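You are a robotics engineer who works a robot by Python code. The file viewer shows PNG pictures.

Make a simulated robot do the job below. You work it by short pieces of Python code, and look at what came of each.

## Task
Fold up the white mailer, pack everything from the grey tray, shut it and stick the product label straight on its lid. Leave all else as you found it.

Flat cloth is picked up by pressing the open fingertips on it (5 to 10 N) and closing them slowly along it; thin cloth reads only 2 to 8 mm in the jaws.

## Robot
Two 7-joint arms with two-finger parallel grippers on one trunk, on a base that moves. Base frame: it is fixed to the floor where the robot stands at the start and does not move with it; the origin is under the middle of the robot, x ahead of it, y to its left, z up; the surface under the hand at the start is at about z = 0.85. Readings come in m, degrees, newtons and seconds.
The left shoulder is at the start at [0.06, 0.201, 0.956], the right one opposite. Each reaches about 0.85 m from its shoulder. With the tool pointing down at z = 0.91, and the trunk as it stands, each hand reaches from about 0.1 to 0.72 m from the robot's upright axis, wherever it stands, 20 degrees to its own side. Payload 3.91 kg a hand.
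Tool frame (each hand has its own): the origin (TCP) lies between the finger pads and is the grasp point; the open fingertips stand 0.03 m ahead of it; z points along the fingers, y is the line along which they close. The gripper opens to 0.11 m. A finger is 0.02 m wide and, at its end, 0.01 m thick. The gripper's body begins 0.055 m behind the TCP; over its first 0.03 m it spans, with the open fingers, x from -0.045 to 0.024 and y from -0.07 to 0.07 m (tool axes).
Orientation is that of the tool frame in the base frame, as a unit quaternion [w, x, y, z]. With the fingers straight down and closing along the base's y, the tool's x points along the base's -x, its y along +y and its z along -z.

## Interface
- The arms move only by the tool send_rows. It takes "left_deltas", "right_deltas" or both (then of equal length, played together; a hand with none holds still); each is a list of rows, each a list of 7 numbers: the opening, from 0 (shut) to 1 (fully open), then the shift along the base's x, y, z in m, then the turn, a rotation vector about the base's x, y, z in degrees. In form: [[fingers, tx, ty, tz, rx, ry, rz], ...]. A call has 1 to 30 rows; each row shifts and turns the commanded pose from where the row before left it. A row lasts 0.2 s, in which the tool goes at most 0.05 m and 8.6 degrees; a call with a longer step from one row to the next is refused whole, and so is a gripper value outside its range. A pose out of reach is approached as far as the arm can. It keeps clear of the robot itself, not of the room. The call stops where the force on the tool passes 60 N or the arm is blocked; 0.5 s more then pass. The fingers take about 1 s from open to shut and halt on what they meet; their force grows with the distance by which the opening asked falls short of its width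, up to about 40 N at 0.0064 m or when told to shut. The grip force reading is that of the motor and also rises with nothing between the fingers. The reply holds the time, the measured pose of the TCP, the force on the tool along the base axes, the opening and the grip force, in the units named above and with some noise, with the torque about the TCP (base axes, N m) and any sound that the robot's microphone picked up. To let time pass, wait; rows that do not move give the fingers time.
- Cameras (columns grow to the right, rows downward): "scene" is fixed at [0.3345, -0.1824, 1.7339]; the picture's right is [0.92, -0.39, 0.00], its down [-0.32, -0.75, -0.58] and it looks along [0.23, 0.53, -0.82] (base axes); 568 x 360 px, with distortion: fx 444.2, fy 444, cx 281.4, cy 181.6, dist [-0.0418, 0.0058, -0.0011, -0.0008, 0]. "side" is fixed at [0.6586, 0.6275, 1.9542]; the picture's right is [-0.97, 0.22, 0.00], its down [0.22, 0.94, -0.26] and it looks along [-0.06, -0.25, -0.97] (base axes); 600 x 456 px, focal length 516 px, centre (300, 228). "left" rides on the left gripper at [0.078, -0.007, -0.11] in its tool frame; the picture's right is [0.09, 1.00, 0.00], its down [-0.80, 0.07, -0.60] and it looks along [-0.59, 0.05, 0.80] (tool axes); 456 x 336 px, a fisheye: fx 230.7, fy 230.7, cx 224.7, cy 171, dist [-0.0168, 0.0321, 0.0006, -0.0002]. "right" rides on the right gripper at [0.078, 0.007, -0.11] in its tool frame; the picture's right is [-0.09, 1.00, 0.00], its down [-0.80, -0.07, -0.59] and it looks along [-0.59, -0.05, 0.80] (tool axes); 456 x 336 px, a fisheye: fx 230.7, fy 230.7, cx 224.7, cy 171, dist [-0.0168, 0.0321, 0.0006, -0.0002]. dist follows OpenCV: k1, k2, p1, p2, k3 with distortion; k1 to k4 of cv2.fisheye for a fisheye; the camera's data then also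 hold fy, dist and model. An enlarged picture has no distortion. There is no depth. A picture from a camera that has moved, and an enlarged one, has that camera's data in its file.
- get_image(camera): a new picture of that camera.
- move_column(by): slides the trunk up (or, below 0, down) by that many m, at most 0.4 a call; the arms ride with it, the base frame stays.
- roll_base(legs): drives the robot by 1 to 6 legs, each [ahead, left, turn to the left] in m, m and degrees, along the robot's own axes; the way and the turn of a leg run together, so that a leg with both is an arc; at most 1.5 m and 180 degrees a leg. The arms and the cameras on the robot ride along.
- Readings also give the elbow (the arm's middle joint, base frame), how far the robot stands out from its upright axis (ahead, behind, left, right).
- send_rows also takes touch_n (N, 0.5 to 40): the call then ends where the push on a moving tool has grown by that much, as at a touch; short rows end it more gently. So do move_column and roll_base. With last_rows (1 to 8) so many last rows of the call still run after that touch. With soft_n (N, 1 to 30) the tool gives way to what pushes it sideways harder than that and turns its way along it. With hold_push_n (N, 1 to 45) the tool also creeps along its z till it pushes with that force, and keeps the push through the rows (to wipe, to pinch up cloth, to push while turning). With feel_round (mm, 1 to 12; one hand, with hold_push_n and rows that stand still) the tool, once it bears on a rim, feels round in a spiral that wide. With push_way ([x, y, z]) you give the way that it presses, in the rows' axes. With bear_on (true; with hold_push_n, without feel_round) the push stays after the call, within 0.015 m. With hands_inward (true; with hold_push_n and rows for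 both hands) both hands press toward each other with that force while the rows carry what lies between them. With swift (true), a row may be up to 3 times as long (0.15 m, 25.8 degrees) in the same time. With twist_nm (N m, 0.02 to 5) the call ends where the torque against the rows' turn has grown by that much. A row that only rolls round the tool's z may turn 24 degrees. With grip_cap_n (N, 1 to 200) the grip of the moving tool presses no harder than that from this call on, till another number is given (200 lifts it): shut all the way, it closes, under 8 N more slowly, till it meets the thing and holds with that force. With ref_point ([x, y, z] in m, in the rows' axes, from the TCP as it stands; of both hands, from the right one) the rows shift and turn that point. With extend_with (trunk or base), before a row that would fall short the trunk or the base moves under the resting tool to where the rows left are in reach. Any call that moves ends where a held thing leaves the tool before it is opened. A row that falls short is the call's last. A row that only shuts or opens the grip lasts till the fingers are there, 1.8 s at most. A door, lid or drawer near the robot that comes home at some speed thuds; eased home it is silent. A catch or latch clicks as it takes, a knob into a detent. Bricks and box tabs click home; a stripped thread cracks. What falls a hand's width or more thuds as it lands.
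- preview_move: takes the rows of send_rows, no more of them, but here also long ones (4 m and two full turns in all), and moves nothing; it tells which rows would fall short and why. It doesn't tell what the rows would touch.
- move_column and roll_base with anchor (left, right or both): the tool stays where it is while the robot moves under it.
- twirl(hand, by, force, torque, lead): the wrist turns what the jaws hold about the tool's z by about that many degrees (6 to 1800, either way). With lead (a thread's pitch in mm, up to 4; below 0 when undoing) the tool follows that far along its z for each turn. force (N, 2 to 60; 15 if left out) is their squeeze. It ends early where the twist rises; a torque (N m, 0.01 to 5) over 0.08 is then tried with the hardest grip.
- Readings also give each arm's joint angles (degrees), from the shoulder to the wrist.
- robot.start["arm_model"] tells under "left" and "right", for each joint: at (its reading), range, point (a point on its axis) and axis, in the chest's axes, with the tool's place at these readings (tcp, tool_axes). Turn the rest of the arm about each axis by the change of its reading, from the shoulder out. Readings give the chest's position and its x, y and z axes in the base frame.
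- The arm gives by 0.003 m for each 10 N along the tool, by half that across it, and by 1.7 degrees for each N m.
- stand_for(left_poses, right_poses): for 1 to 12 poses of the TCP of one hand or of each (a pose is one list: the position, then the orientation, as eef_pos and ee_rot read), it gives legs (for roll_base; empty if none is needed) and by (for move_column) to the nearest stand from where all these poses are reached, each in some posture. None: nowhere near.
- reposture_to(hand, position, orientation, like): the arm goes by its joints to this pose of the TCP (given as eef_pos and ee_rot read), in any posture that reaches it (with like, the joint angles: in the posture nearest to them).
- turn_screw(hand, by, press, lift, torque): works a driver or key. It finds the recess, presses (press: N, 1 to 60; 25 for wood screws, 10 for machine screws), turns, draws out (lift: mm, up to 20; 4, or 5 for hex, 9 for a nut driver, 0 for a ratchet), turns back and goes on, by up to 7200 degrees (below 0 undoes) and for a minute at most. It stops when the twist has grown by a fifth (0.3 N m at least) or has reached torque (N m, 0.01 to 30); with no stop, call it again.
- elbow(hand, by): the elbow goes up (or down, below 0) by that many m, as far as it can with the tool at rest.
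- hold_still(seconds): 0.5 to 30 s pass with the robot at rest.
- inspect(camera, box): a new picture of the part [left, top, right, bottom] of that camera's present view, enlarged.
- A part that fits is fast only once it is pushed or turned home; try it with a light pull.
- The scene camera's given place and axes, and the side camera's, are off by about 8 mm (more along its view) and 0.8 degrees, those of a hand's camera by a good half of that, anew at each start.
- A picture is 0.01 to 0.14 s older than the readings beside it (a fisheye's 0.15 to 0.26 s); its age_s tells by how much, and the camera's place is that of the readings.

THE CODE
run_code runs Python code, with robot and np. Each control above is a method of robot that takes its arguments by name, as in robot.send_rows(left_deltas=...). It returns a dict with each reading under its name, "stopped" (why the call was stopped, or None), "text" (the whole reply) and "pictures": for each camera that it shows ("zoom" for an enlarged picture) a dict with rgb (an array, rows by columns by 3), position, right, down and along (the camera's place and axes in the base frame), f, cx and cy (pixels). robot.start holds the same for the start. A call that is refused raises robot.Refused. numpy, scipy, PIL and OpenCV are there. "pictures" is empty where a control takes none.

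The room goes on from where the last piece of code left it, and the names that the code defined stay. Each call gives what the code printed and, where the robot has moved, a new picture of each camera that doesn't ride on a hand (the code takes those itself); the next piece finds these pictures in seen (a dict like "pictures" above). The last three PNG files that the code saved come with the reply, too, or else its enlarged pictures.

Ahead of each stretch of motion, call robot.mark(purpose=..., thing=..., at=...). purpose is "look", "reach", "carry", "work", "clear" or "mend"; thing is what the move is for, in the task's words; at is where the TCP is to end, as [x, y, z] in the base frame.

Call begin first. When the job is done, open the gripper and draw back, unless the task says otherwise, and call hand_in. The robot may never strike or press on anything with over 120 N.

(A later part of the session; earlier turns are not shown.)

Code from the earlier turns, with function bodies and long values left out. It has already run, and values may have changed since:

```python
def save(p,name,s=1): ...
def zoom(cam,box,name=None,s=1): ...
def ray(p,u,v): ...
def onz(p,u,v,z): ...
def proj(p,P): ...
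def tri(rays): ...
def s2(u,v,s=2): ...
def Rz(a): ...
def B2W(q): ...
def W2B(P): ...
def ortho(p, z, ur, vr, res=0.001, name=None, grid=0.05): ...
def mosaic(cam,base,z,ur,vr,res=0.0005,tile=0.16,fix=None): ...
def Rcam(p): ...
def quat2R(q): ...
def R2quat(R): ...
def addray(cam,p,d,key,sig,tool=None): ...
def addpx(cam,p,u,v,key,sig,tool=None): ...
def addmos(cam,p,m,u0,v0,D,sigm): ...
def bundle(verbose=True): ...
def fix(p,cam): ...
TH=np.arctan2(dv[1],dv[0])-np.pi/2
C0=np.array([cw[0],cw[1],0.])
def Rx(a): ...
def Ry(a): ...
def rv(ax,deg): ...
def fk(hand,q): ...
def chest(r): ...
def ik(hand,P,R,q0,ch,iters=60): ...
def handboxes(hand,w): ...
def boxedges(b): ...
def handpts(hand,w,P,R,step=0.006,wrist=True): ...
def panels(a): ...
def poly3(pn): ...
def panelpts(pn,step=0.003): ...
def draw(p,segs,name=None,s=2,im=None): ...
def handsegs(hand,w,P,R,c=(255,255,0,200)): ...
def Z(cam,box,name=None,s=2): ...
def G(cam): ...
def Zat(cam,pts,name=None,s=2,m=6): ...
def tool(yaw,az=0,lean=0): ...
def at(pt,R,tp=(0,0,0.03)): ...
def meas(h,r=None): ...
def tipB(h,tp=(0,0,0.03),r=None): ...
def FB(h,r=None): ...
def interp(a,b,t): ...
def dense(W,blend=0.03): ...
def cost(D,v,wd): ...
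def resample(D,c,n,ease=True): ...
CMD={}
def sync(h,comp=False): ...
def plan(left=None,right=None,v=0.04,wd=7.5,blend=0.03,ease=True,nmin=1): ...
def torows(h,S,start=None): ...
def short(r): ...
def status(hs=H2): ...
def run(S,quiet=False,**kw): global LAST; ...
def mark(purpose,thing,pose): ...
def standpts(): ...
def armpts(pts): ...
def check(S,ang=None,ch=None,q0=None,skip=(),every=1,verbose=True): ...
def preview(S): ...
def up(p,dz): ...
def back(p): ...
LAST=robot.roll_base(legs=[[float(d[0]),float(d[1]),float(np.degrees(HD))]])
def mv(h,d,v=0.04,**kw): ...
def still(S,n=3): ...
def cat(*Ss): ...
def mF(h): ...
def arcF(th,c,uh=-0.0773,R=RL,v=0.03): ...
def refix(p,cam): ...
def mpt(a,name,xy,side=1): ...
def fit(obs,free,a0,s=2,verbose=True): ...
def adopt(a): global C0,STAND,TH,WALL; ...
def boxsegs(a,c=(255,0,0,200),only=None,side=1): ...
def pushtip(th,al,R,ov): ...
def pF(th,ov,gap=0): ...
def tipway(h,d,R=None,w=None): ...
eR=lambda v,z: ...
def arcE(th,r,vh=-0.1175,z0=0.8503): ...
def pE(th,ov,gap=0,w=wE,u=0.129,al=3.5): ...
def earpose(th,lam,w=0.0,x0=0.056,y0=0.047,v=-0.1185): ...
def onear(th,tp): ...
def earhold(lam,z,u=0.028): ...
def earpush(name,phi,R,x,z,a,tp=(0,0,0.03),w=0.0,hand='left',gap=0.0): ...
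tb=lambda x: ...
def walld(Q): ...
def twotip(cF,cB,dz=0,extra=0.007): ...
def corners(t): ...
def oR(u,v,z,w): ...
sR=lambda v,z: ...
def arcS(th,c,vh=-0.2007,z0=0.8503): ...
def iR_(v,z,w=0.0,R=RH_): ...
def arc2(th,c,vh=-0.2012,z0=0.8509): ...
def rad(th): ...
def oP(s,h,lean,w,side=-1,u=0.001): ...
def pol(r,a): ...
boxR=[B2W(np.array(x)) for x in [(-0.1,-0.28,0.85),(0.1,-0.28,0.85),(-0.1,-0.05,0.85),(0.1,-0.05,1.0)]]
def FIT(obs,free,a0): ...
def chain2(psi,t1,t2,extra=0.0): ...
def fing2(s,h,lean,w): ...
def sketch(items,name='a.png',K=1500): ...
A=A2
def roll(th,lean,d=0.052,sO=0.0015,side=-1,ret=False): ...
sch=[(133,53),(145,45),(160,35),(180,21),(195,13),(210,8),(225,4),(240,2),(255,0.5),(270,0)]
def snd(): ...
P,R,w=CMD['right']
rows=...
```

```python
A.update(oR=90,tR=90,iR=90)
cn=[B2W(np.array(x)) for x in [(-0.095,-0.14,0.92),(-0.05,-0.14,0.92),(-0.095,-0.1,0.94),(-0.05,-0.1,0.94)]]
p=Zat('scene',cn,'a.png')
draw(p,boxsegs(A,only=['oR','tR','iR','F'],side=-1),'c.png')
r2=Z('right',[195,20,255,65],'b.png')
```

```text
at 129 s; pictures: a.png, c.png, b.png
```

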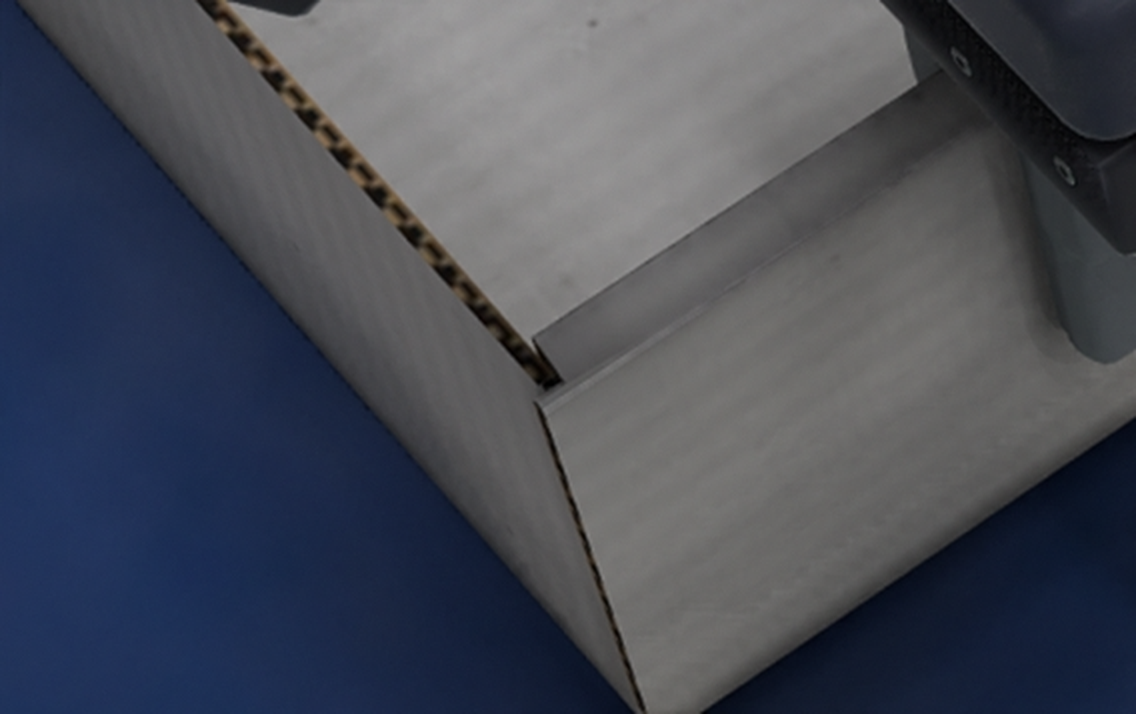

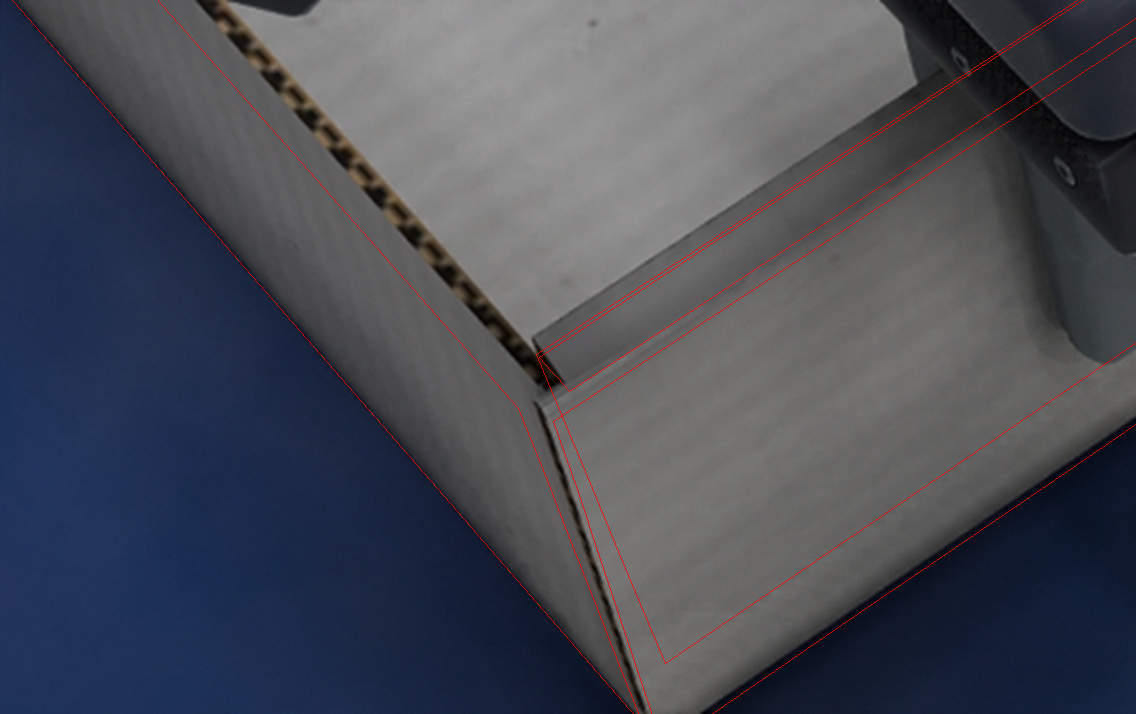

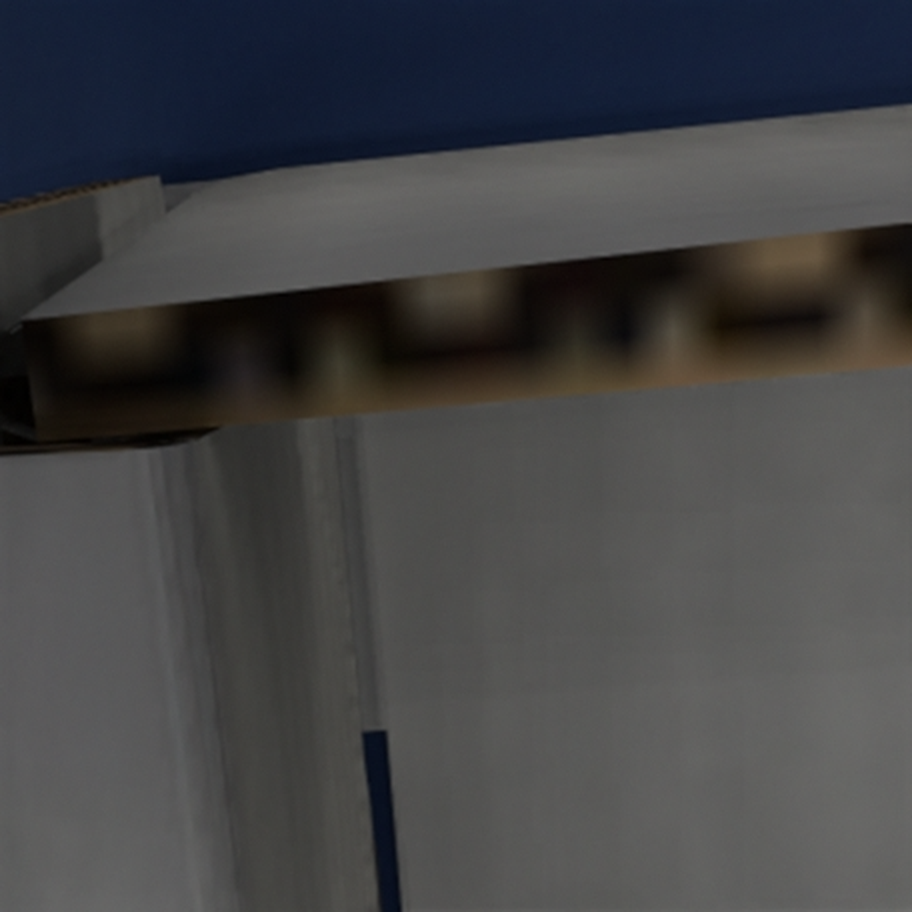

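```python
vW=-0.1190
def palm(u,z,pitch,w=0.0,v=None,side=-1):
    return at((u,vW if v is None else v,z),tool(0,180,pitch))+(w,)
W=[palm(0.002,0.882,0),palm(0.02,0.876,11),palm(0.04,0.868,21.5)]
print(W[-1][1].round(3), tb(CMD['right']))
S=plan(right=W,v=0.012,wd=5,blend=0.004)
S0={'right':[palm(0.001,0.8815,0)]}
check(plan(right=W+[palm(0.04,0.860,21.5)],v=0.012),ang=dict(A),skip=('oR','tR','iR','eFR','eBR'))
print([np.round(tb(x),4) for x in S['right']])
```

```text
[[-0.887 -0.302  0.349]
 [-0.281  0.953  0.111]
 [-0.367 -0.    -0.93 ]] [ 0.001  -0.1199  0.8724]
6 rows {'right -ikerr': (-0.0001, 0), 'right jmargin': (42.781, (5, 4)), 'right wall': (0.4516, 4), 'right stand': (0.1296, 5), 'right table': (0.0063, 5), 'hand-hand': (0.1106, 1), 'arm-arm': (0.12, 1), 'right base': (0.0052, 5)}
{'right': array([-56,  34, -38, 109, -16,  33,  40])}
[array([ 0.0016, -0.1194,  0.8782]), array([ 0.0091, -0.119 ,  0.8795]), array([ 0.0172, -0.119 ,  0.8769]), array([ 0.026 , -0.119 ,  0.8735]), array([ 0.0354, -0.119 ,  0.8698]), array([ 0.04 , -0.119,  0.868])]
at 129 s; pictures: none, as the robot has not moved
```

```python
W=[palm(0.001,0.8815,0,0.010),palm(0.001,0.8815,0,0.010)]
S=plan(right=[palm(0.001,0.8815,0,0.010),palm(0.02,0.876,11,0.010),palm(0.04,0.868,21.5,0.010)],v=0.012,wd=5,blend=0.004)
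rows=[(a[0],a[1],0.010) for a in S['right']]
mark('work','top of the right side wall of the mailer',palm(0.04,0.860,21.5))
run({'right':rows}); print(snd())
run({'right':[CMD['right']]*4},hold_push_n=28,push_way=[0,0,-1]); print(snd())
p=Zat('scene',cn,'a.png'); q=Zat('side',boxR,'c.png'); r=Z('right',[130,60,380,260],'b.png')
status(('left',))
```

```text
t 130.4 stopped: None | right joints allow a turn about the tool's z of: [200.0, -240.0]
right tipB [ 0.0362 -0.1182  0.8688] F [-2.7  1.1  1.6] T [0.06 0.06 0.  ] w 0.0107 gf 2.9 err mm [-3.7  0.6  0.9] 0.6deg elb [-0.267 -0.235  1.278] q [-57  32 -38 109 -17  35  41]
{}
t 131.8 stopped: stopped in row 4 (right hand): the held thing left the tool; the commanded pose is now the measured one | right joints allow a turn about the tool's z of: [200.0, -240.0] | stopped in row 4 (right hand): the held thing left the tool; the commanded pose is now the measured one
right tipB [ 0.0367 -0.118   0.8613] F [-2.3 -1.2  5.1] T [0.01 0.26 0.01] w 0.0094 gf 1.0 err mm [-0.6 -0.2  1.5] 0.0deg elb [-0.263 -0.231  1.278] q [-56  33 -38 110 -16  34  41]
{'stopped in row 4 (right hand)': 'the held thing left the tool; the commanded pose is now the measured one'}
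left tipB [0.0015 0.1042 0.9223] F [-1.4 -3.7 28.8] T [-0.05 -0.03  0.01] w 0.0441 gf 0.2 err mm [-0.5 -0.   8.8] 0.2deg elb [-0.278  0.215  1.256] q [ -8  24  10  93 -24  71 -69]
at 132 s; pictures: scene, side, a.png, c.png, b.png
```

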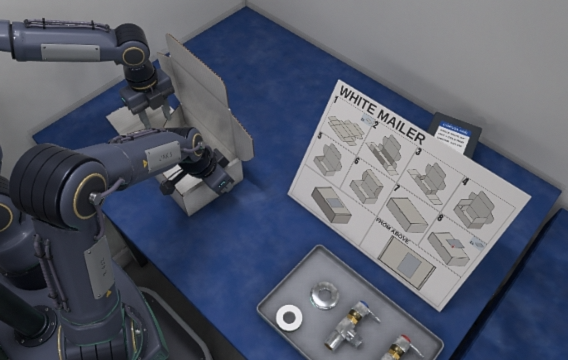

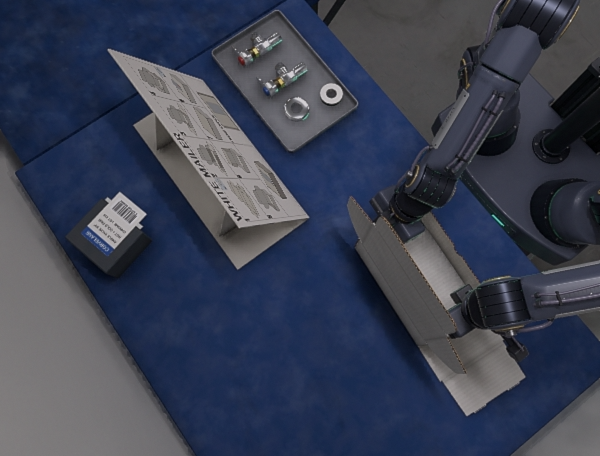

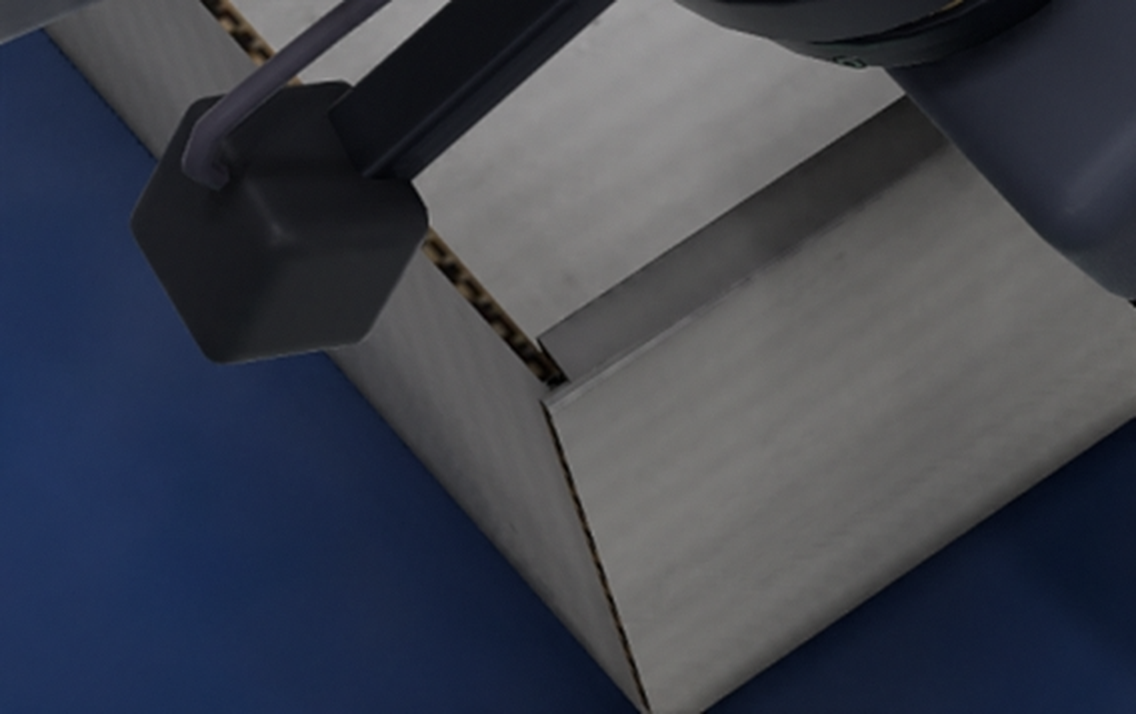

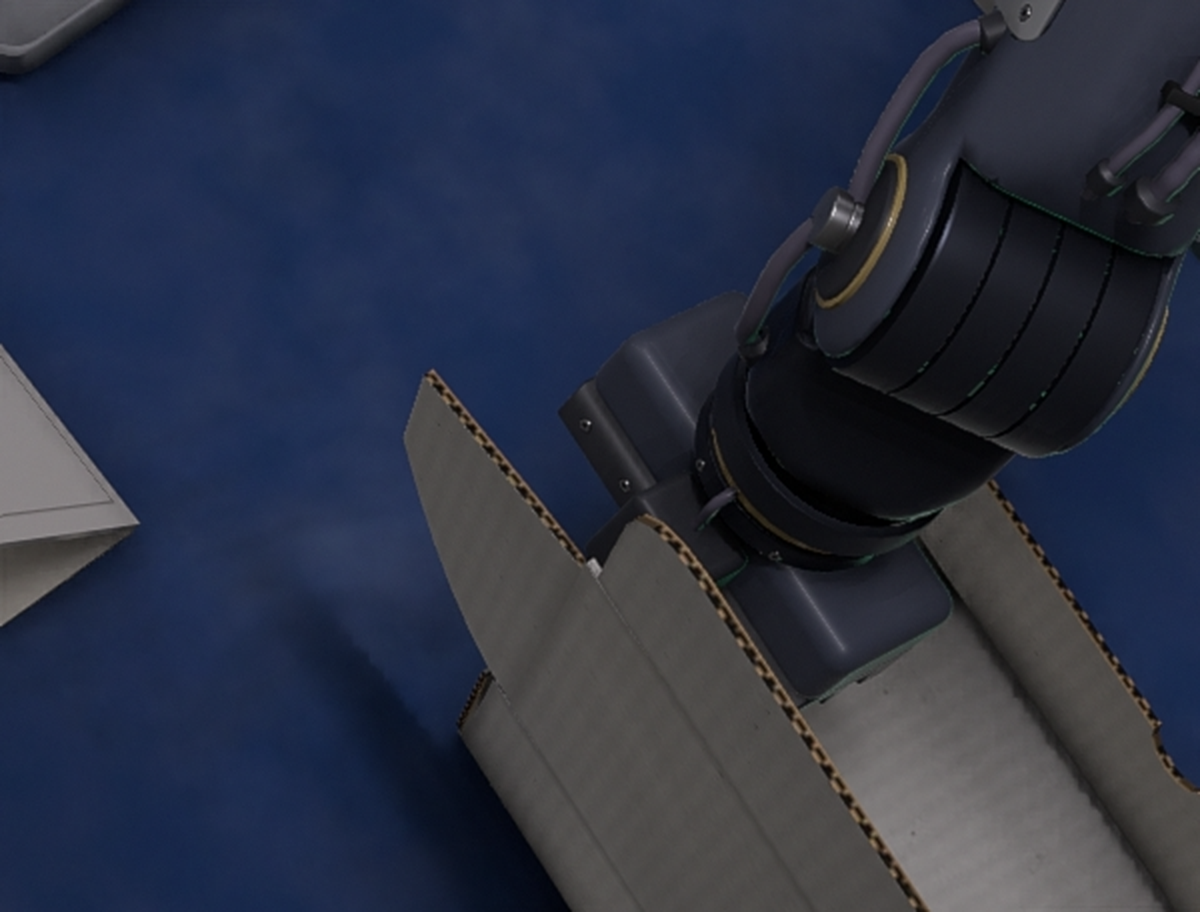

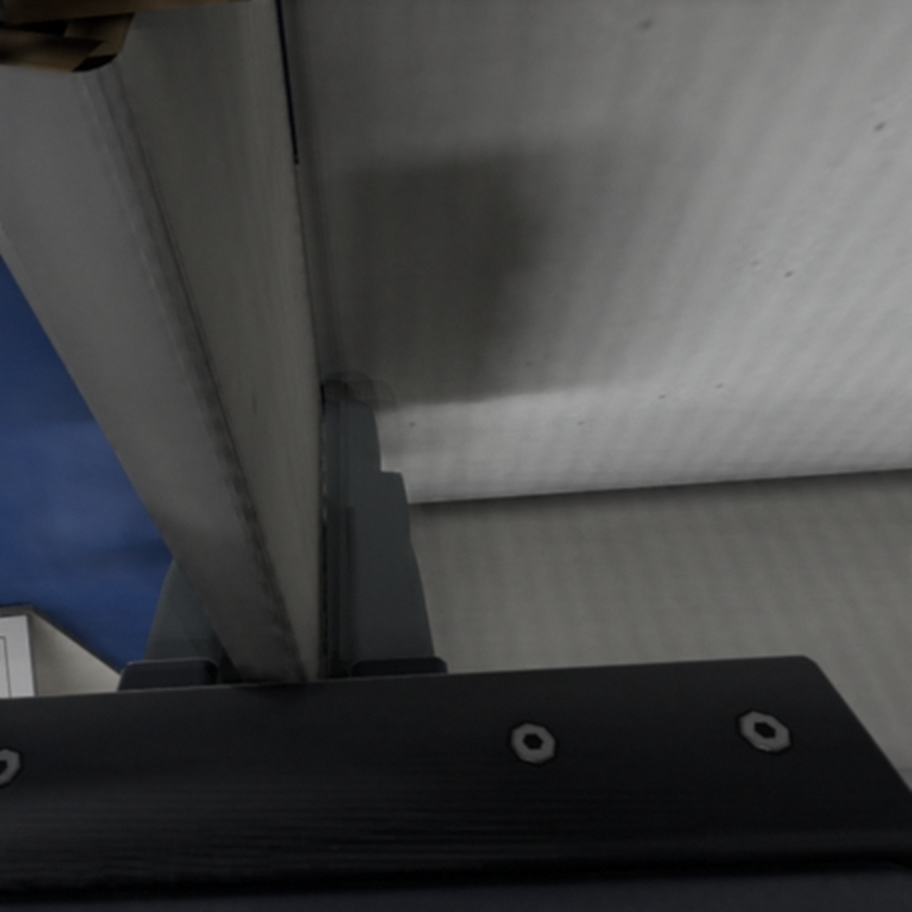

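```python
P,R,w=CMD['right']
run({'right':[(P,R,0.0095)]*8},hold_push_n=28,push_way=[0,0,-1]); print(snd())
p=Zat('scene',cn,'a.png'); r=Z('right',[130,0,380,220],'b.png')
status(('left',))
```

```text
t 133.7 stopped: None | right joints allow a turn about the tool's z of: [200.0, -250.0]
right tipB [ 0.0361 -0.1189  0.8583] F [-2.4 -2.4 29.5] T [-0.09  0.91 -0.04] w 0.0101 gf 2.6 err mm [-1.9 -0.4  8.4] 0.0deg elb [-0.258 -0.23   1.275] q [-55  33 -37 109 -16  34  40]
{}
left tipB [0.0015 0.1043 0.9223] F [ 2.1 -3.  28. ] T [-0.01 -0.03 -0.01] w 0.0444 gf 0.1 err mm [-0.6  0.   8.8] 0.3deg elb [-0.278  0.214  1.253] q [ -8  24  10  93 -24  71 -69]
at 134 s; pictures: scene, side, a.png, b.png
```

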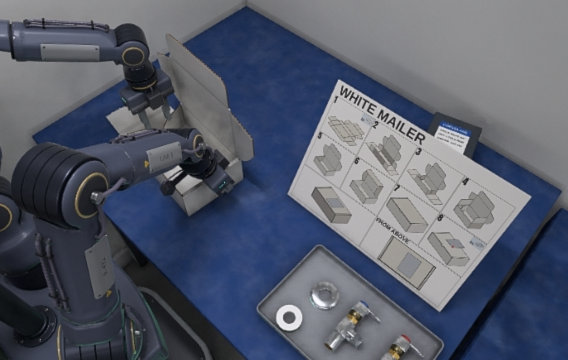

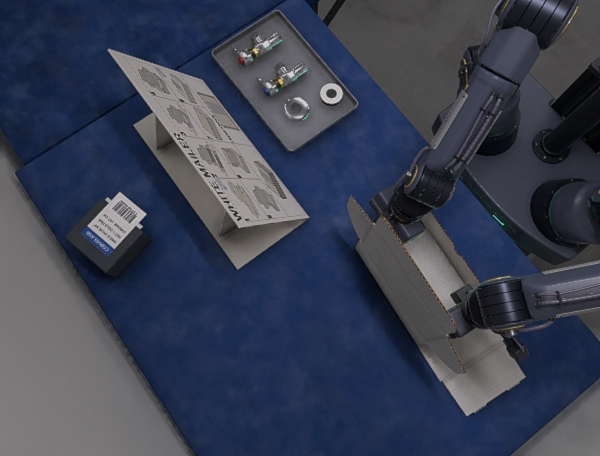

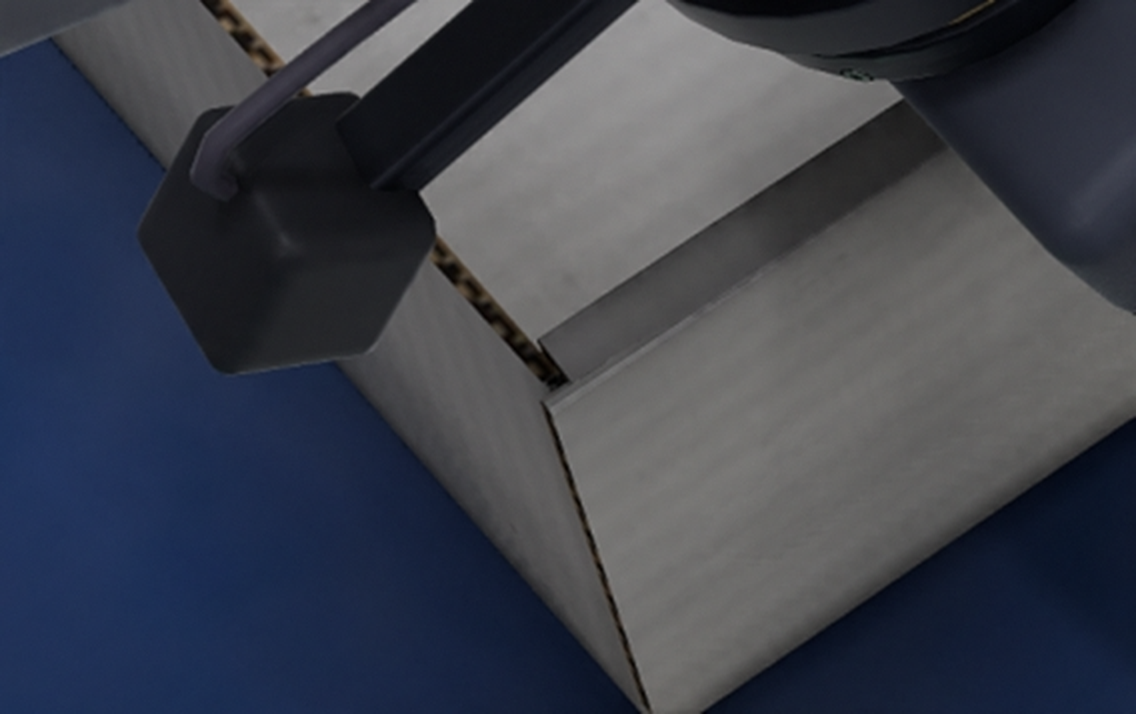

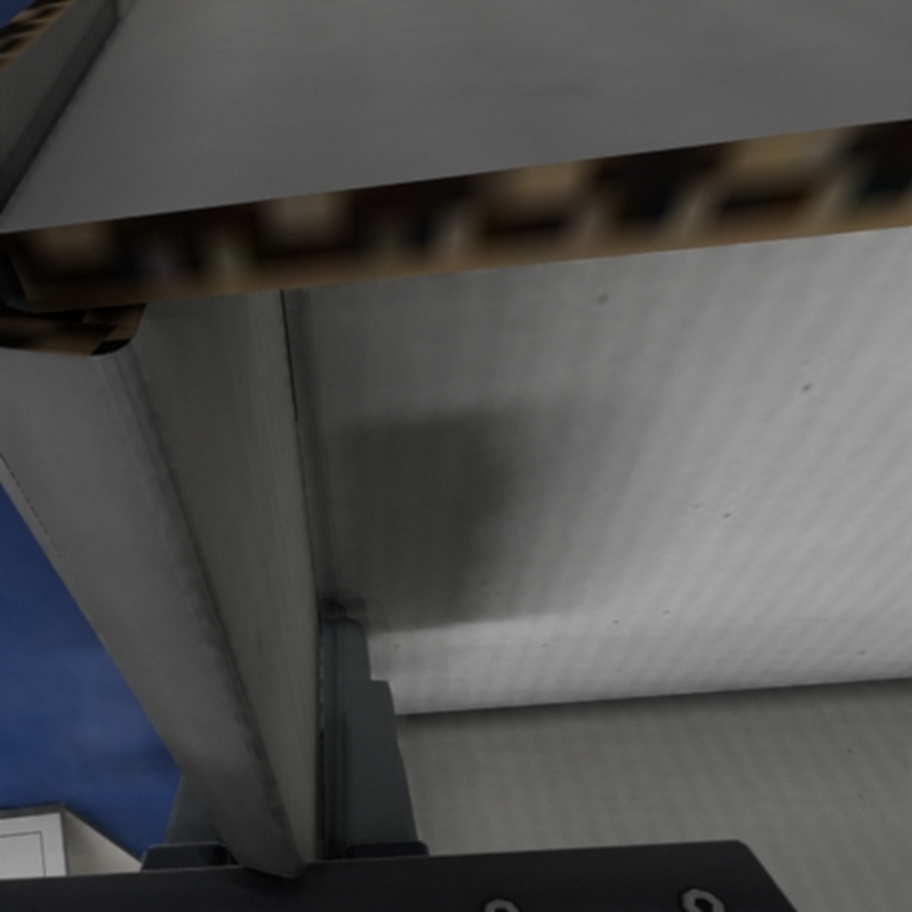

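```python
P,R,w=CMD['right']
run({'right':[(P,R,0.0062)]*5},hold_push_n=36,push_way=[0,0,-1]); print(snd())
p=Zat('scene',cn,'a.png'); r=Z('right',[130,0,380,220],'b.png')
status(('left',))
```

```text
t 135.1 stopped: None | right joints allow a turn about the tool's z of: [200.0, -250.0]
right tipB [ 0.0361 -0.1192  0.858 ] F [-1.7 -3.5 35.1] T [-0.21  1.02 -0.04] w 0.0088 gf 19.6 err mm [-2.  -0.5 10. ] 0.0deg elb [-0.256 -0.231  1.276] q [-55  33 -37 109 -16  34  40]
{}
left tipB [0.0014 0.1043 0.9222] F [ 2.6 -3.4 30.1] T [-0.02 -0.04 -0.01] w 0.0444 gf 0.1 err mm [-0.7  0.1  8.7] 0.3deg elb [-0.277  0.215  1.253] q [ -8  24  10  93 -24  71 -69]
at 135 s; pictures: scene, side, a.png, b.png
```

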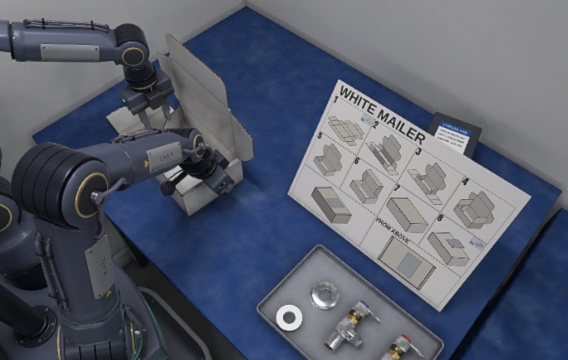

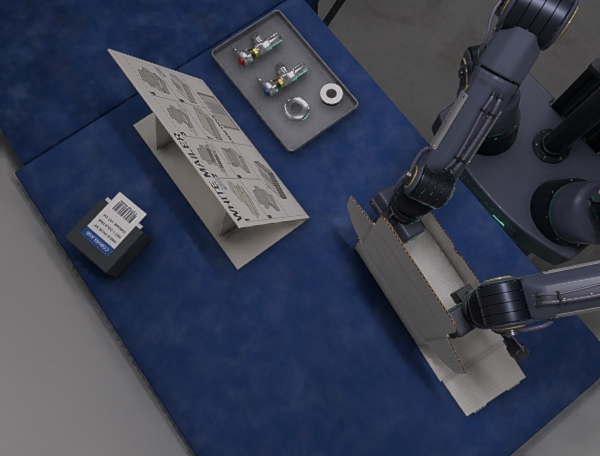

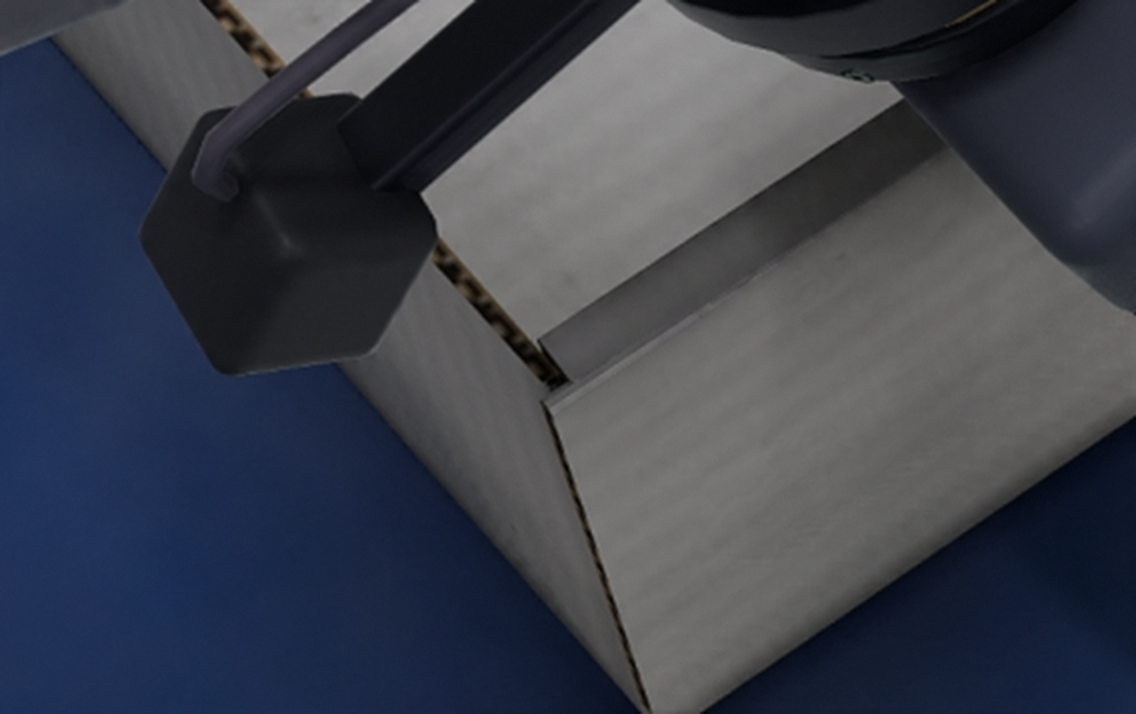

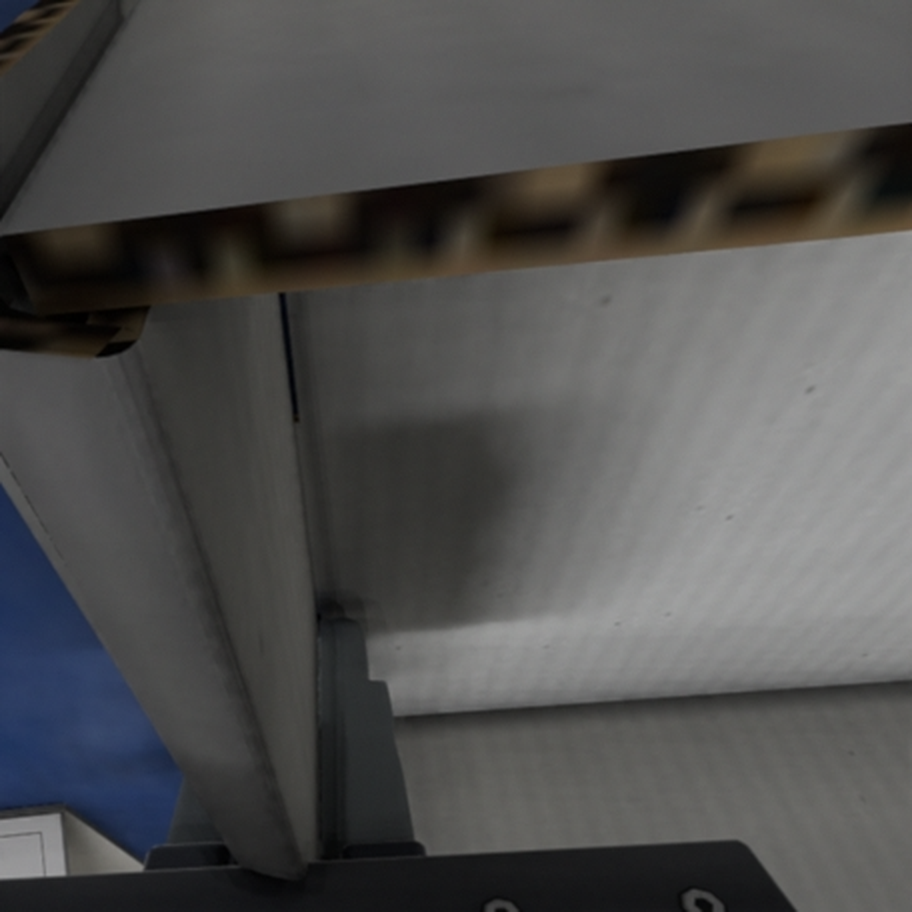

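```python
P,R,w=CMD['right']
from scipy.spatial.transform import Rotation as Rot
edge=np.array([0.024,0,-0.055])
E=P+R@edge
ax=Rz(TH)@np.array([0,1,0.]) if False else R[:,1]
rows=[]
for a in (1.5,3,4.5,4.5,4.5,4.5,4.5,4.5):
    R2=Rot.from_rotvec(ax*np.radians(-a)).as_matrix()@R
    rows.append((E-R2@edge,R2,w))
print(np.degrees(np.arccos(-rows[-1][1][2,2])),np.degrees(np.arccos(-R[2,2])),tb(rows[-1]),tb(CMD['right']))
assert -rows[-1][1][2,2] < -R[2,2]
run({'right':rows},hold_push_n=44,push_way=[0,0,-1],grip_cap_n=6); print(snd())
p=Zat('scene',cn,'a.png'); r=Z('right',[130,0,380,220],'b.png')
status(('left',))
```

```text
24.93077657521864 20.43105670465891 [ 0.0435 -0.1187  0.8523] [ 0.0381 -0.1187  0.848 ]
t 136.9 stopped: None | right joints allow a turn about the tool's z of: [200.0, -250.0] | heard: click, click
right tipB [ 0.0401 -0.1181  0.8585] F [ 0.  -4.6 44.8] T [-0.36  2.55 -0.15] w 0.0089 gf 20.3 err mm [-2.4 -0.7 12.5] 0.0deg elb [-0.26  -0.227  1.276] q [-56  33 -38 110 -17  32  42]
{'heard': 'click, click'}
left tipB [0.0006 0.1048 0.9217] F [ 2.6 -2.9 29.1] T [-0.07  0.05  0.01] w 0.0443 gf 0.0 err mm [-1.5  0.5  8.2] 0.3deg elb [-0.277  0.215  1.253] q [ -8  24  10  93 -24  71 -69]
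at 137 s; pictures: scene, side, a.png, b.png
```

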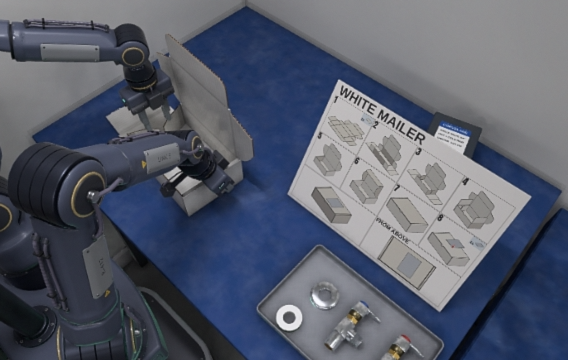

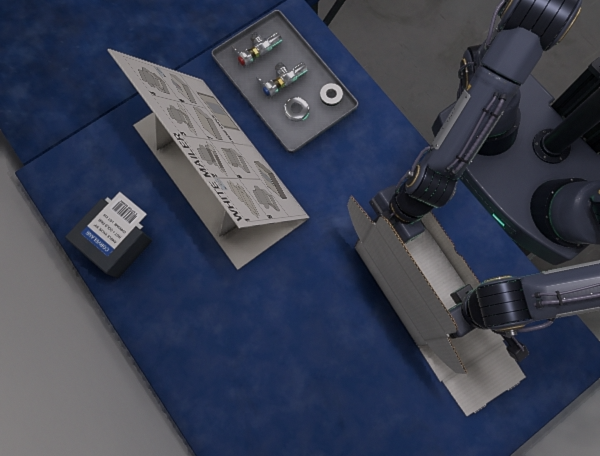

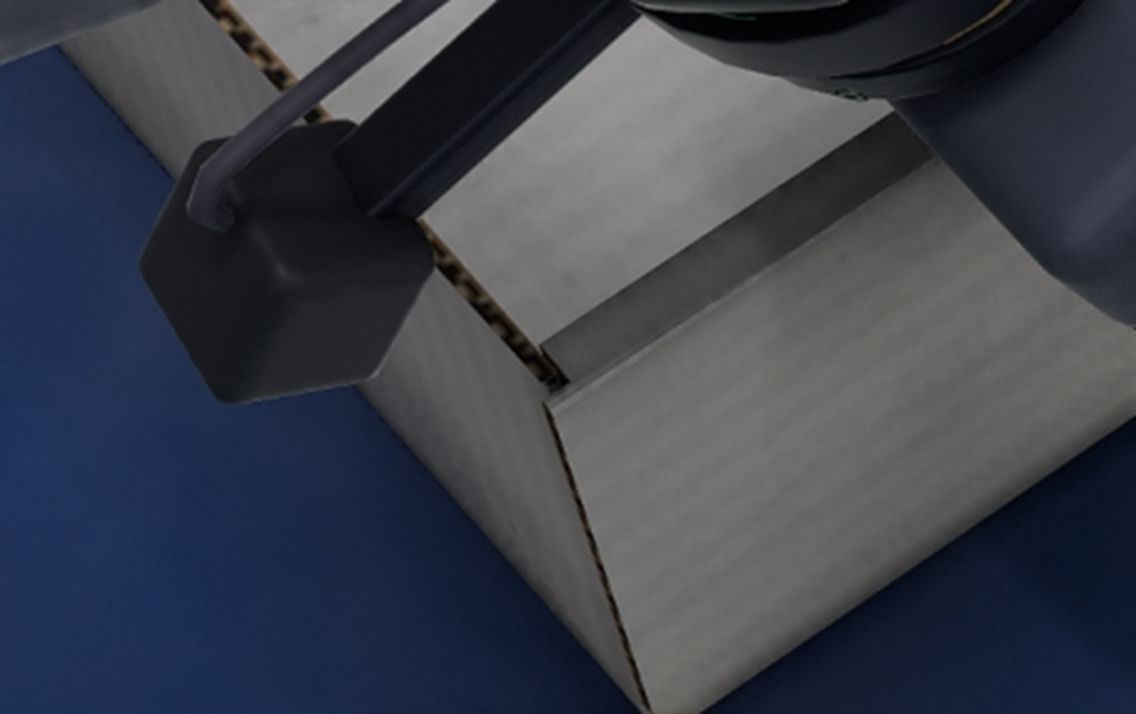

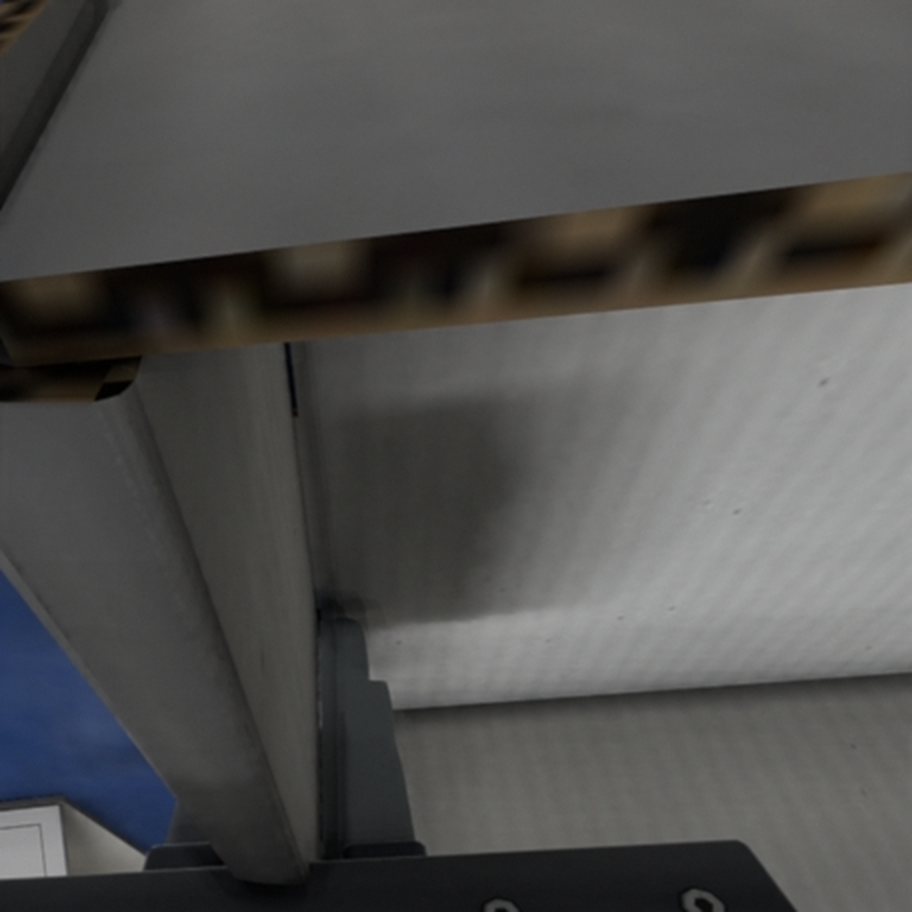

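```python
A.update(oR=90,tR=88,iR=92,F=89,B=89.5)
def earhold(v,z,w,lean=10,u=0.0): return at((u,v,z),tool(90,-90,lean))+(w,)
def oL(s,h,lean,w): return oP(s,h,lean,w,side=1,u=0.0)
P,R,w=CMD['right']
Rw=[(P+np.array([0,0,0.02]),R,0.03),at((0.01,-0.119,0.945),tool(0,180,12))+(0.035,),at((0,0.0,0.975),tool(45,-90,5))+(0.06,),earhold(0.138,0.95,0.066),earhold(0.138,0.925,0.066),earhold(0.104,0.925,0.062)]
P,R,w=CMD['left']
Lw=[(P+np.array([0,0,0.025]),R,w),at((0,0.19,0.95),tool(-45,90,2))+(0.07,),oL(0.166,0.03,3.5,0.085),oL(0.166,0.002,3.5,0.085)]
S=plan(left=Lw,right=Rw)
check(S,ang=dict(A,eFL=65,eBL=65),skip=('oR','tR','iR','eFR','eBR','eFL','eBL'))
Lw2=Lw+[oL(0.121,0.059,3.5,0.06),oL(0.103,0.052,18,0.045),oL(*pol(0.106,43),30,0.04),oL(*pol(0.096,68),42,0.04),oL(0.06,0.06,40,0.06),oL(0.091,0.022,40,0.07),oL(0.057,0.048,45,0.07)]
for k in range(len(Lw)+1,len(Lw2)+1):
    Sk=plan(left=Lw2[:k]); n=len(Sk['left'])
    Sr=plan(right=Rw)['right']; m=len(Sr)
    S={'left':[CMD['left']]*0+Sk['left'][:6]+[Sk['left'][5]]*m+Sk['left'][6:],'right':[CMD['right']]*6+Sr+[Sr[-1]]*(n-6)}
check(S,ang=dict(A,eFL=110,eBL=110),skip=('oR','tR','iR','eFR','eBR','eFL','eBL','oL','tL','iL'))
print(len(S['left']))
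Lw3=Lw2+[oL(0.002,0.072,59,0.11),oL(0.002,0.072,57,0.066)]+[roll(*x,side=1) for x in sch]
check(plan(left=Lw3),ang=dict(A,eFL=90,eBL=90),skip=('oR','tR','iR','eFR','eBR','eFL','eBL','oL','tL','iL'))
```

```text
17 rows {'left -ikerr': (-0.0002, 2), 'left jmargin': (39.6959, (6, 6)), 'left wall': (0.0756, 16), 'left stand': (0.3398, 0), 'left table': (0.0028, 16), 'right -ikerr': (-0.0001, 0), 'right jmargin': (38.924, (9, 6)), 'right wall': (0.2429, 14), 'right stand': (0.1228, 0), 'right table': (0.0005, 0), 'right base': (0.0007, 0), 'hand-hand': (0.0431, 14), 'arm-arm': (0.0593, 14), 'left oL': (0.0079, 16), 'left tL': (0.0072, 16), 'left iL': (0.0054, 16)}
{'left': array([  0,  26,  -9,  92, -14,  61,  -8]), 'right': array([-44,  50,  -4,  67,  -6,  70, -40])}
39 rows {'left -ikerr': (-0.0002, 0), 'left jmargin': (34.9763, (35, 6)), 'left wall': (0.0067, 37), 'left stand': (0.3415, 0), 'left table': (0.0159, 29), 'right -ikerr': (-0.0001, 6), 'right jmargin': (38.9241, (15, 6)), 'right wall': (0.2429, 20), 'right stand': (0.1228, 6), 'right table': (-0.0078, 5), 'right base': (0.0007, 6), 'right F': (0.0046, 0), 'hand-hand': (0.0003, 19), 'arm-arm': (-0.0152, 20)}
{'left': array([ 14,  27,   0,  86,  23,  79, -27]), 'right': array([-44,  50,  -4,  67,  -6,  70, -40])}
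39
34 rows {'left -ikerr': (-0.0002, 0), 'left jmargin': (33.3036, (22, 6)), 'left wall': (0.0067, 20), 'left stand': (0.3188, 30), 'left table': (0.0158, 12), 'hand-hand': (0.1211, 31), 'arm-arm': (0.1356, 32)}
{'left': array([-18,  27,  -8,  96, -18,  62,  14])}
at 137 s; pictures: none, as the robot has not moved
```

```python
import io,contextlib
def CK(S,**kw):
    buf=io.StringIO()
    with contextlib.redirect_stdout(buf): out=check(S,**kw)
    return buf.getvalue().strip()
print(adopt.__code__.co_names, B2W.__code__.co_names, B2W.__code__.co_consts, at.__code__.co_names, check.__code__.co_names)
C0s=C0.copy()
C0=C0s+(Rz(TH)@np.array([0,-0.06,0]))[:len(C0s)]
SK=('oR','tR','iR','eFR','eBR','eFL','eBL','oL','tL','iL')
eh=earhold(0.104,0.925,0.062)
for nm,l,r_ in [('land',oL(0.166,0.002,3.5,0.085),earhold(0.138,0.925,0.066)),('60',oL(0.121,0.059,3.5,0.085),eh),('60b',oL(0.121,0.059,3.5,0.05),eh),('a',oL(0.103,0.052,18,0.045),eh),('b',oL(*pol(0.106,43),30,0.04),eh),('c',oL(*pol(0.096,68),42,0.04),eh),('d',oL(0.091,0.022,40,0.07),eh),('e',oL(0.057,0.048,45,0.07),eh),('f',oL(0.002,0.072,59,0.11),at((0,-0.12,0.931),tool(0,0,0))+(0,)),('g',roll(240,2,side=1),at((0,-0.12,0.931),tool(0,0,0))+(0,))]:
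    t=CK({'left':[l],'right':[r_]},ang=dict(A,eFL=110,eBL=110),skip=SK)
    import re
    print(nm,re.findall(r"'(left wall|hand-hand|arm-arm|right lid|right dL|right tuck|left dL|left jmargin|right jmargin)': \(([-0-9.]+)",t))
C0=C0s.copy(); print(C0,TH)
```

```text
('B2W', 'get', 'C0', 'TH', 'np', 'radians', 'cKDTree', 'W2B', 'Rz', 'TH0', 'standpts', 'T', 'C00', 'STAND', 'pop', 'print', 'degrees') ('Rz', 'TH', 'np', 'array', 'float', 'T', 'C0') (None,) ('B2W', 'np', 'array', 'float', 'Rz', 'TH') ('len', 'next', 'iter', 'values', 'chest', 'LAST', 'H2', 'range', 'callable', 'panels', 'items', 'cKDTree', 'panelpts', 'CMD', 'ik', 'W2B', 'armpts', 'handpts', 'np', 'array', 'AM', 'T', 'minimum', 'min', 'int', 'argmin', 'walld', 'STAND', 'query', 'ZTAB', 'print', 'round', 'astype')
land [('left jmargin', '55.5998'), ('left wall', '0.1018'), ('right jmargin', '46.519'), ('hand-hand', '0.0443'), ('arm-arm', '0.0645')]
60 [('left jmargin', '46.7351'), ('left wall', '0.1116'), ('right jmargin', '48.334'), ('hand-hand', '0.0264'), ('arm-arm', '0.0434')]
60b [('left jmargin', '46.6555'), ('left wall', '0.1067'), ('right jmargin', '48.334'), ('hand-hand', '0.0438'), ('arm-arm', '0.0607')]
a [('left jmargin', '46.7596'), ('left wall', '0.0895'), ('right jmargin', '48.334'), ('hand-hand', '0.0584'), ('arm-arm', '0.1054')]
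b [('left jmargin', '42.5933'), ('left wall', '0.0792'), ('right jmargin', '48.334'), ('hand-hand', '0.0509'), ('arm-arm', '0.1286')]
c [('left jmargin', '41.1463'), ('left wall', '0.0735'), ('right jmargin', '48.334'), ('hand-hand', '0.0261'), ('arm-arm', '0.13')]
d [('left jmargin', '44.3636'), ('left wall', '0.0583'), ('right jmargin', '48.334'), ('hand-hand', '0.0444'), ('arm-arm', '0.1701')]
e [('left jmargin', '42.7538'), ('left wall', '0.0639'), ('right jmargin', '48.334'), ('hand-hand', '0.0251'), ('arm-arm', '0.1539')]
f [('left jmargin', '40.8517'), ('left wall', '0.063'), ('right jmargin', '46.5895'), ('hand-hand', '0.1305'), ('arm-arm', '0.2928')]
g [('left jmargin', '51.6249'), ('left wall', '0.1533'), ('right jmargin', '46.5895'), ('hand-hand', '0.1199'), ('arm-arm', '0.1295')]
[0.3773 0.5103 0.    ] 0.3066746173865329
at 137 s; pictures: none, as the robot has not moved
```

```python
P,R,w=CMD['right']; PL,RL,wL=CMD['left']
n=4
rows=[(P+np.array([0,0,0.021*(i+1)/n]),R,0.0125 if i>=1 else w) for i in range(n)]
rl=[(PL+np.array([0,0,0.034*((i+1)/n)**1.5]),RL,wL) for i in range(n)]
mark('clear','right side wall and left ears of the mailer',(meas('right')[0]+np.array([0,0,0.003]),R))
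run({'left':rl,'right':rows},grip_cap_n=200); print(snd())
sync('left'); sync('right')
print(np.degrees(np.arccos(-CMD['right'][1][2,2])))
box=[B2W(np.array(x)) for x in [(-0.12,-0.2,0.85),(0.12,-0.2,0.85),(-0.12,0.3,0.85),(0.12,0.3,0.98)]]
p=Zat('scene',box,'a.png'); q=Zat('side',box,'c.png'); r=Z('left',[60,0,400,260],'b.png')
```

```text
t 138.7 stopped: None | left joints allow a turn about the tool's z of: [110.0, -300.0] | right joints allow a turn about the tool's z of: [200.0, -250.0]
left tipB [0.0026 0.1072 0.9415] F [ 0.2 -0.1 -0.1] T [ 0.   -0.03 -0.01] w 0.0463 gf 0.1 err mm [ 1.   2.9 -6. ] 0.9deg elb [-0.282  0.215  1.254] q [ -9  23  11  90 -23  75 -70]
right tipB [ 0.043  -0.1183  0.8639] F [-2.1 -0.6  6.8] T [0.05 0.26 0.04] w 0.0122 gf 0.1 err mm [-1.1 -0.8 -3.9] 3.4deg elb [-0.276 -0.223  1.276] q [-61  33 -42 112 -19  28  44]
{}
25.63550382561753
at 139 s; pictures: scene, side, a.png, c.png, b.png
```

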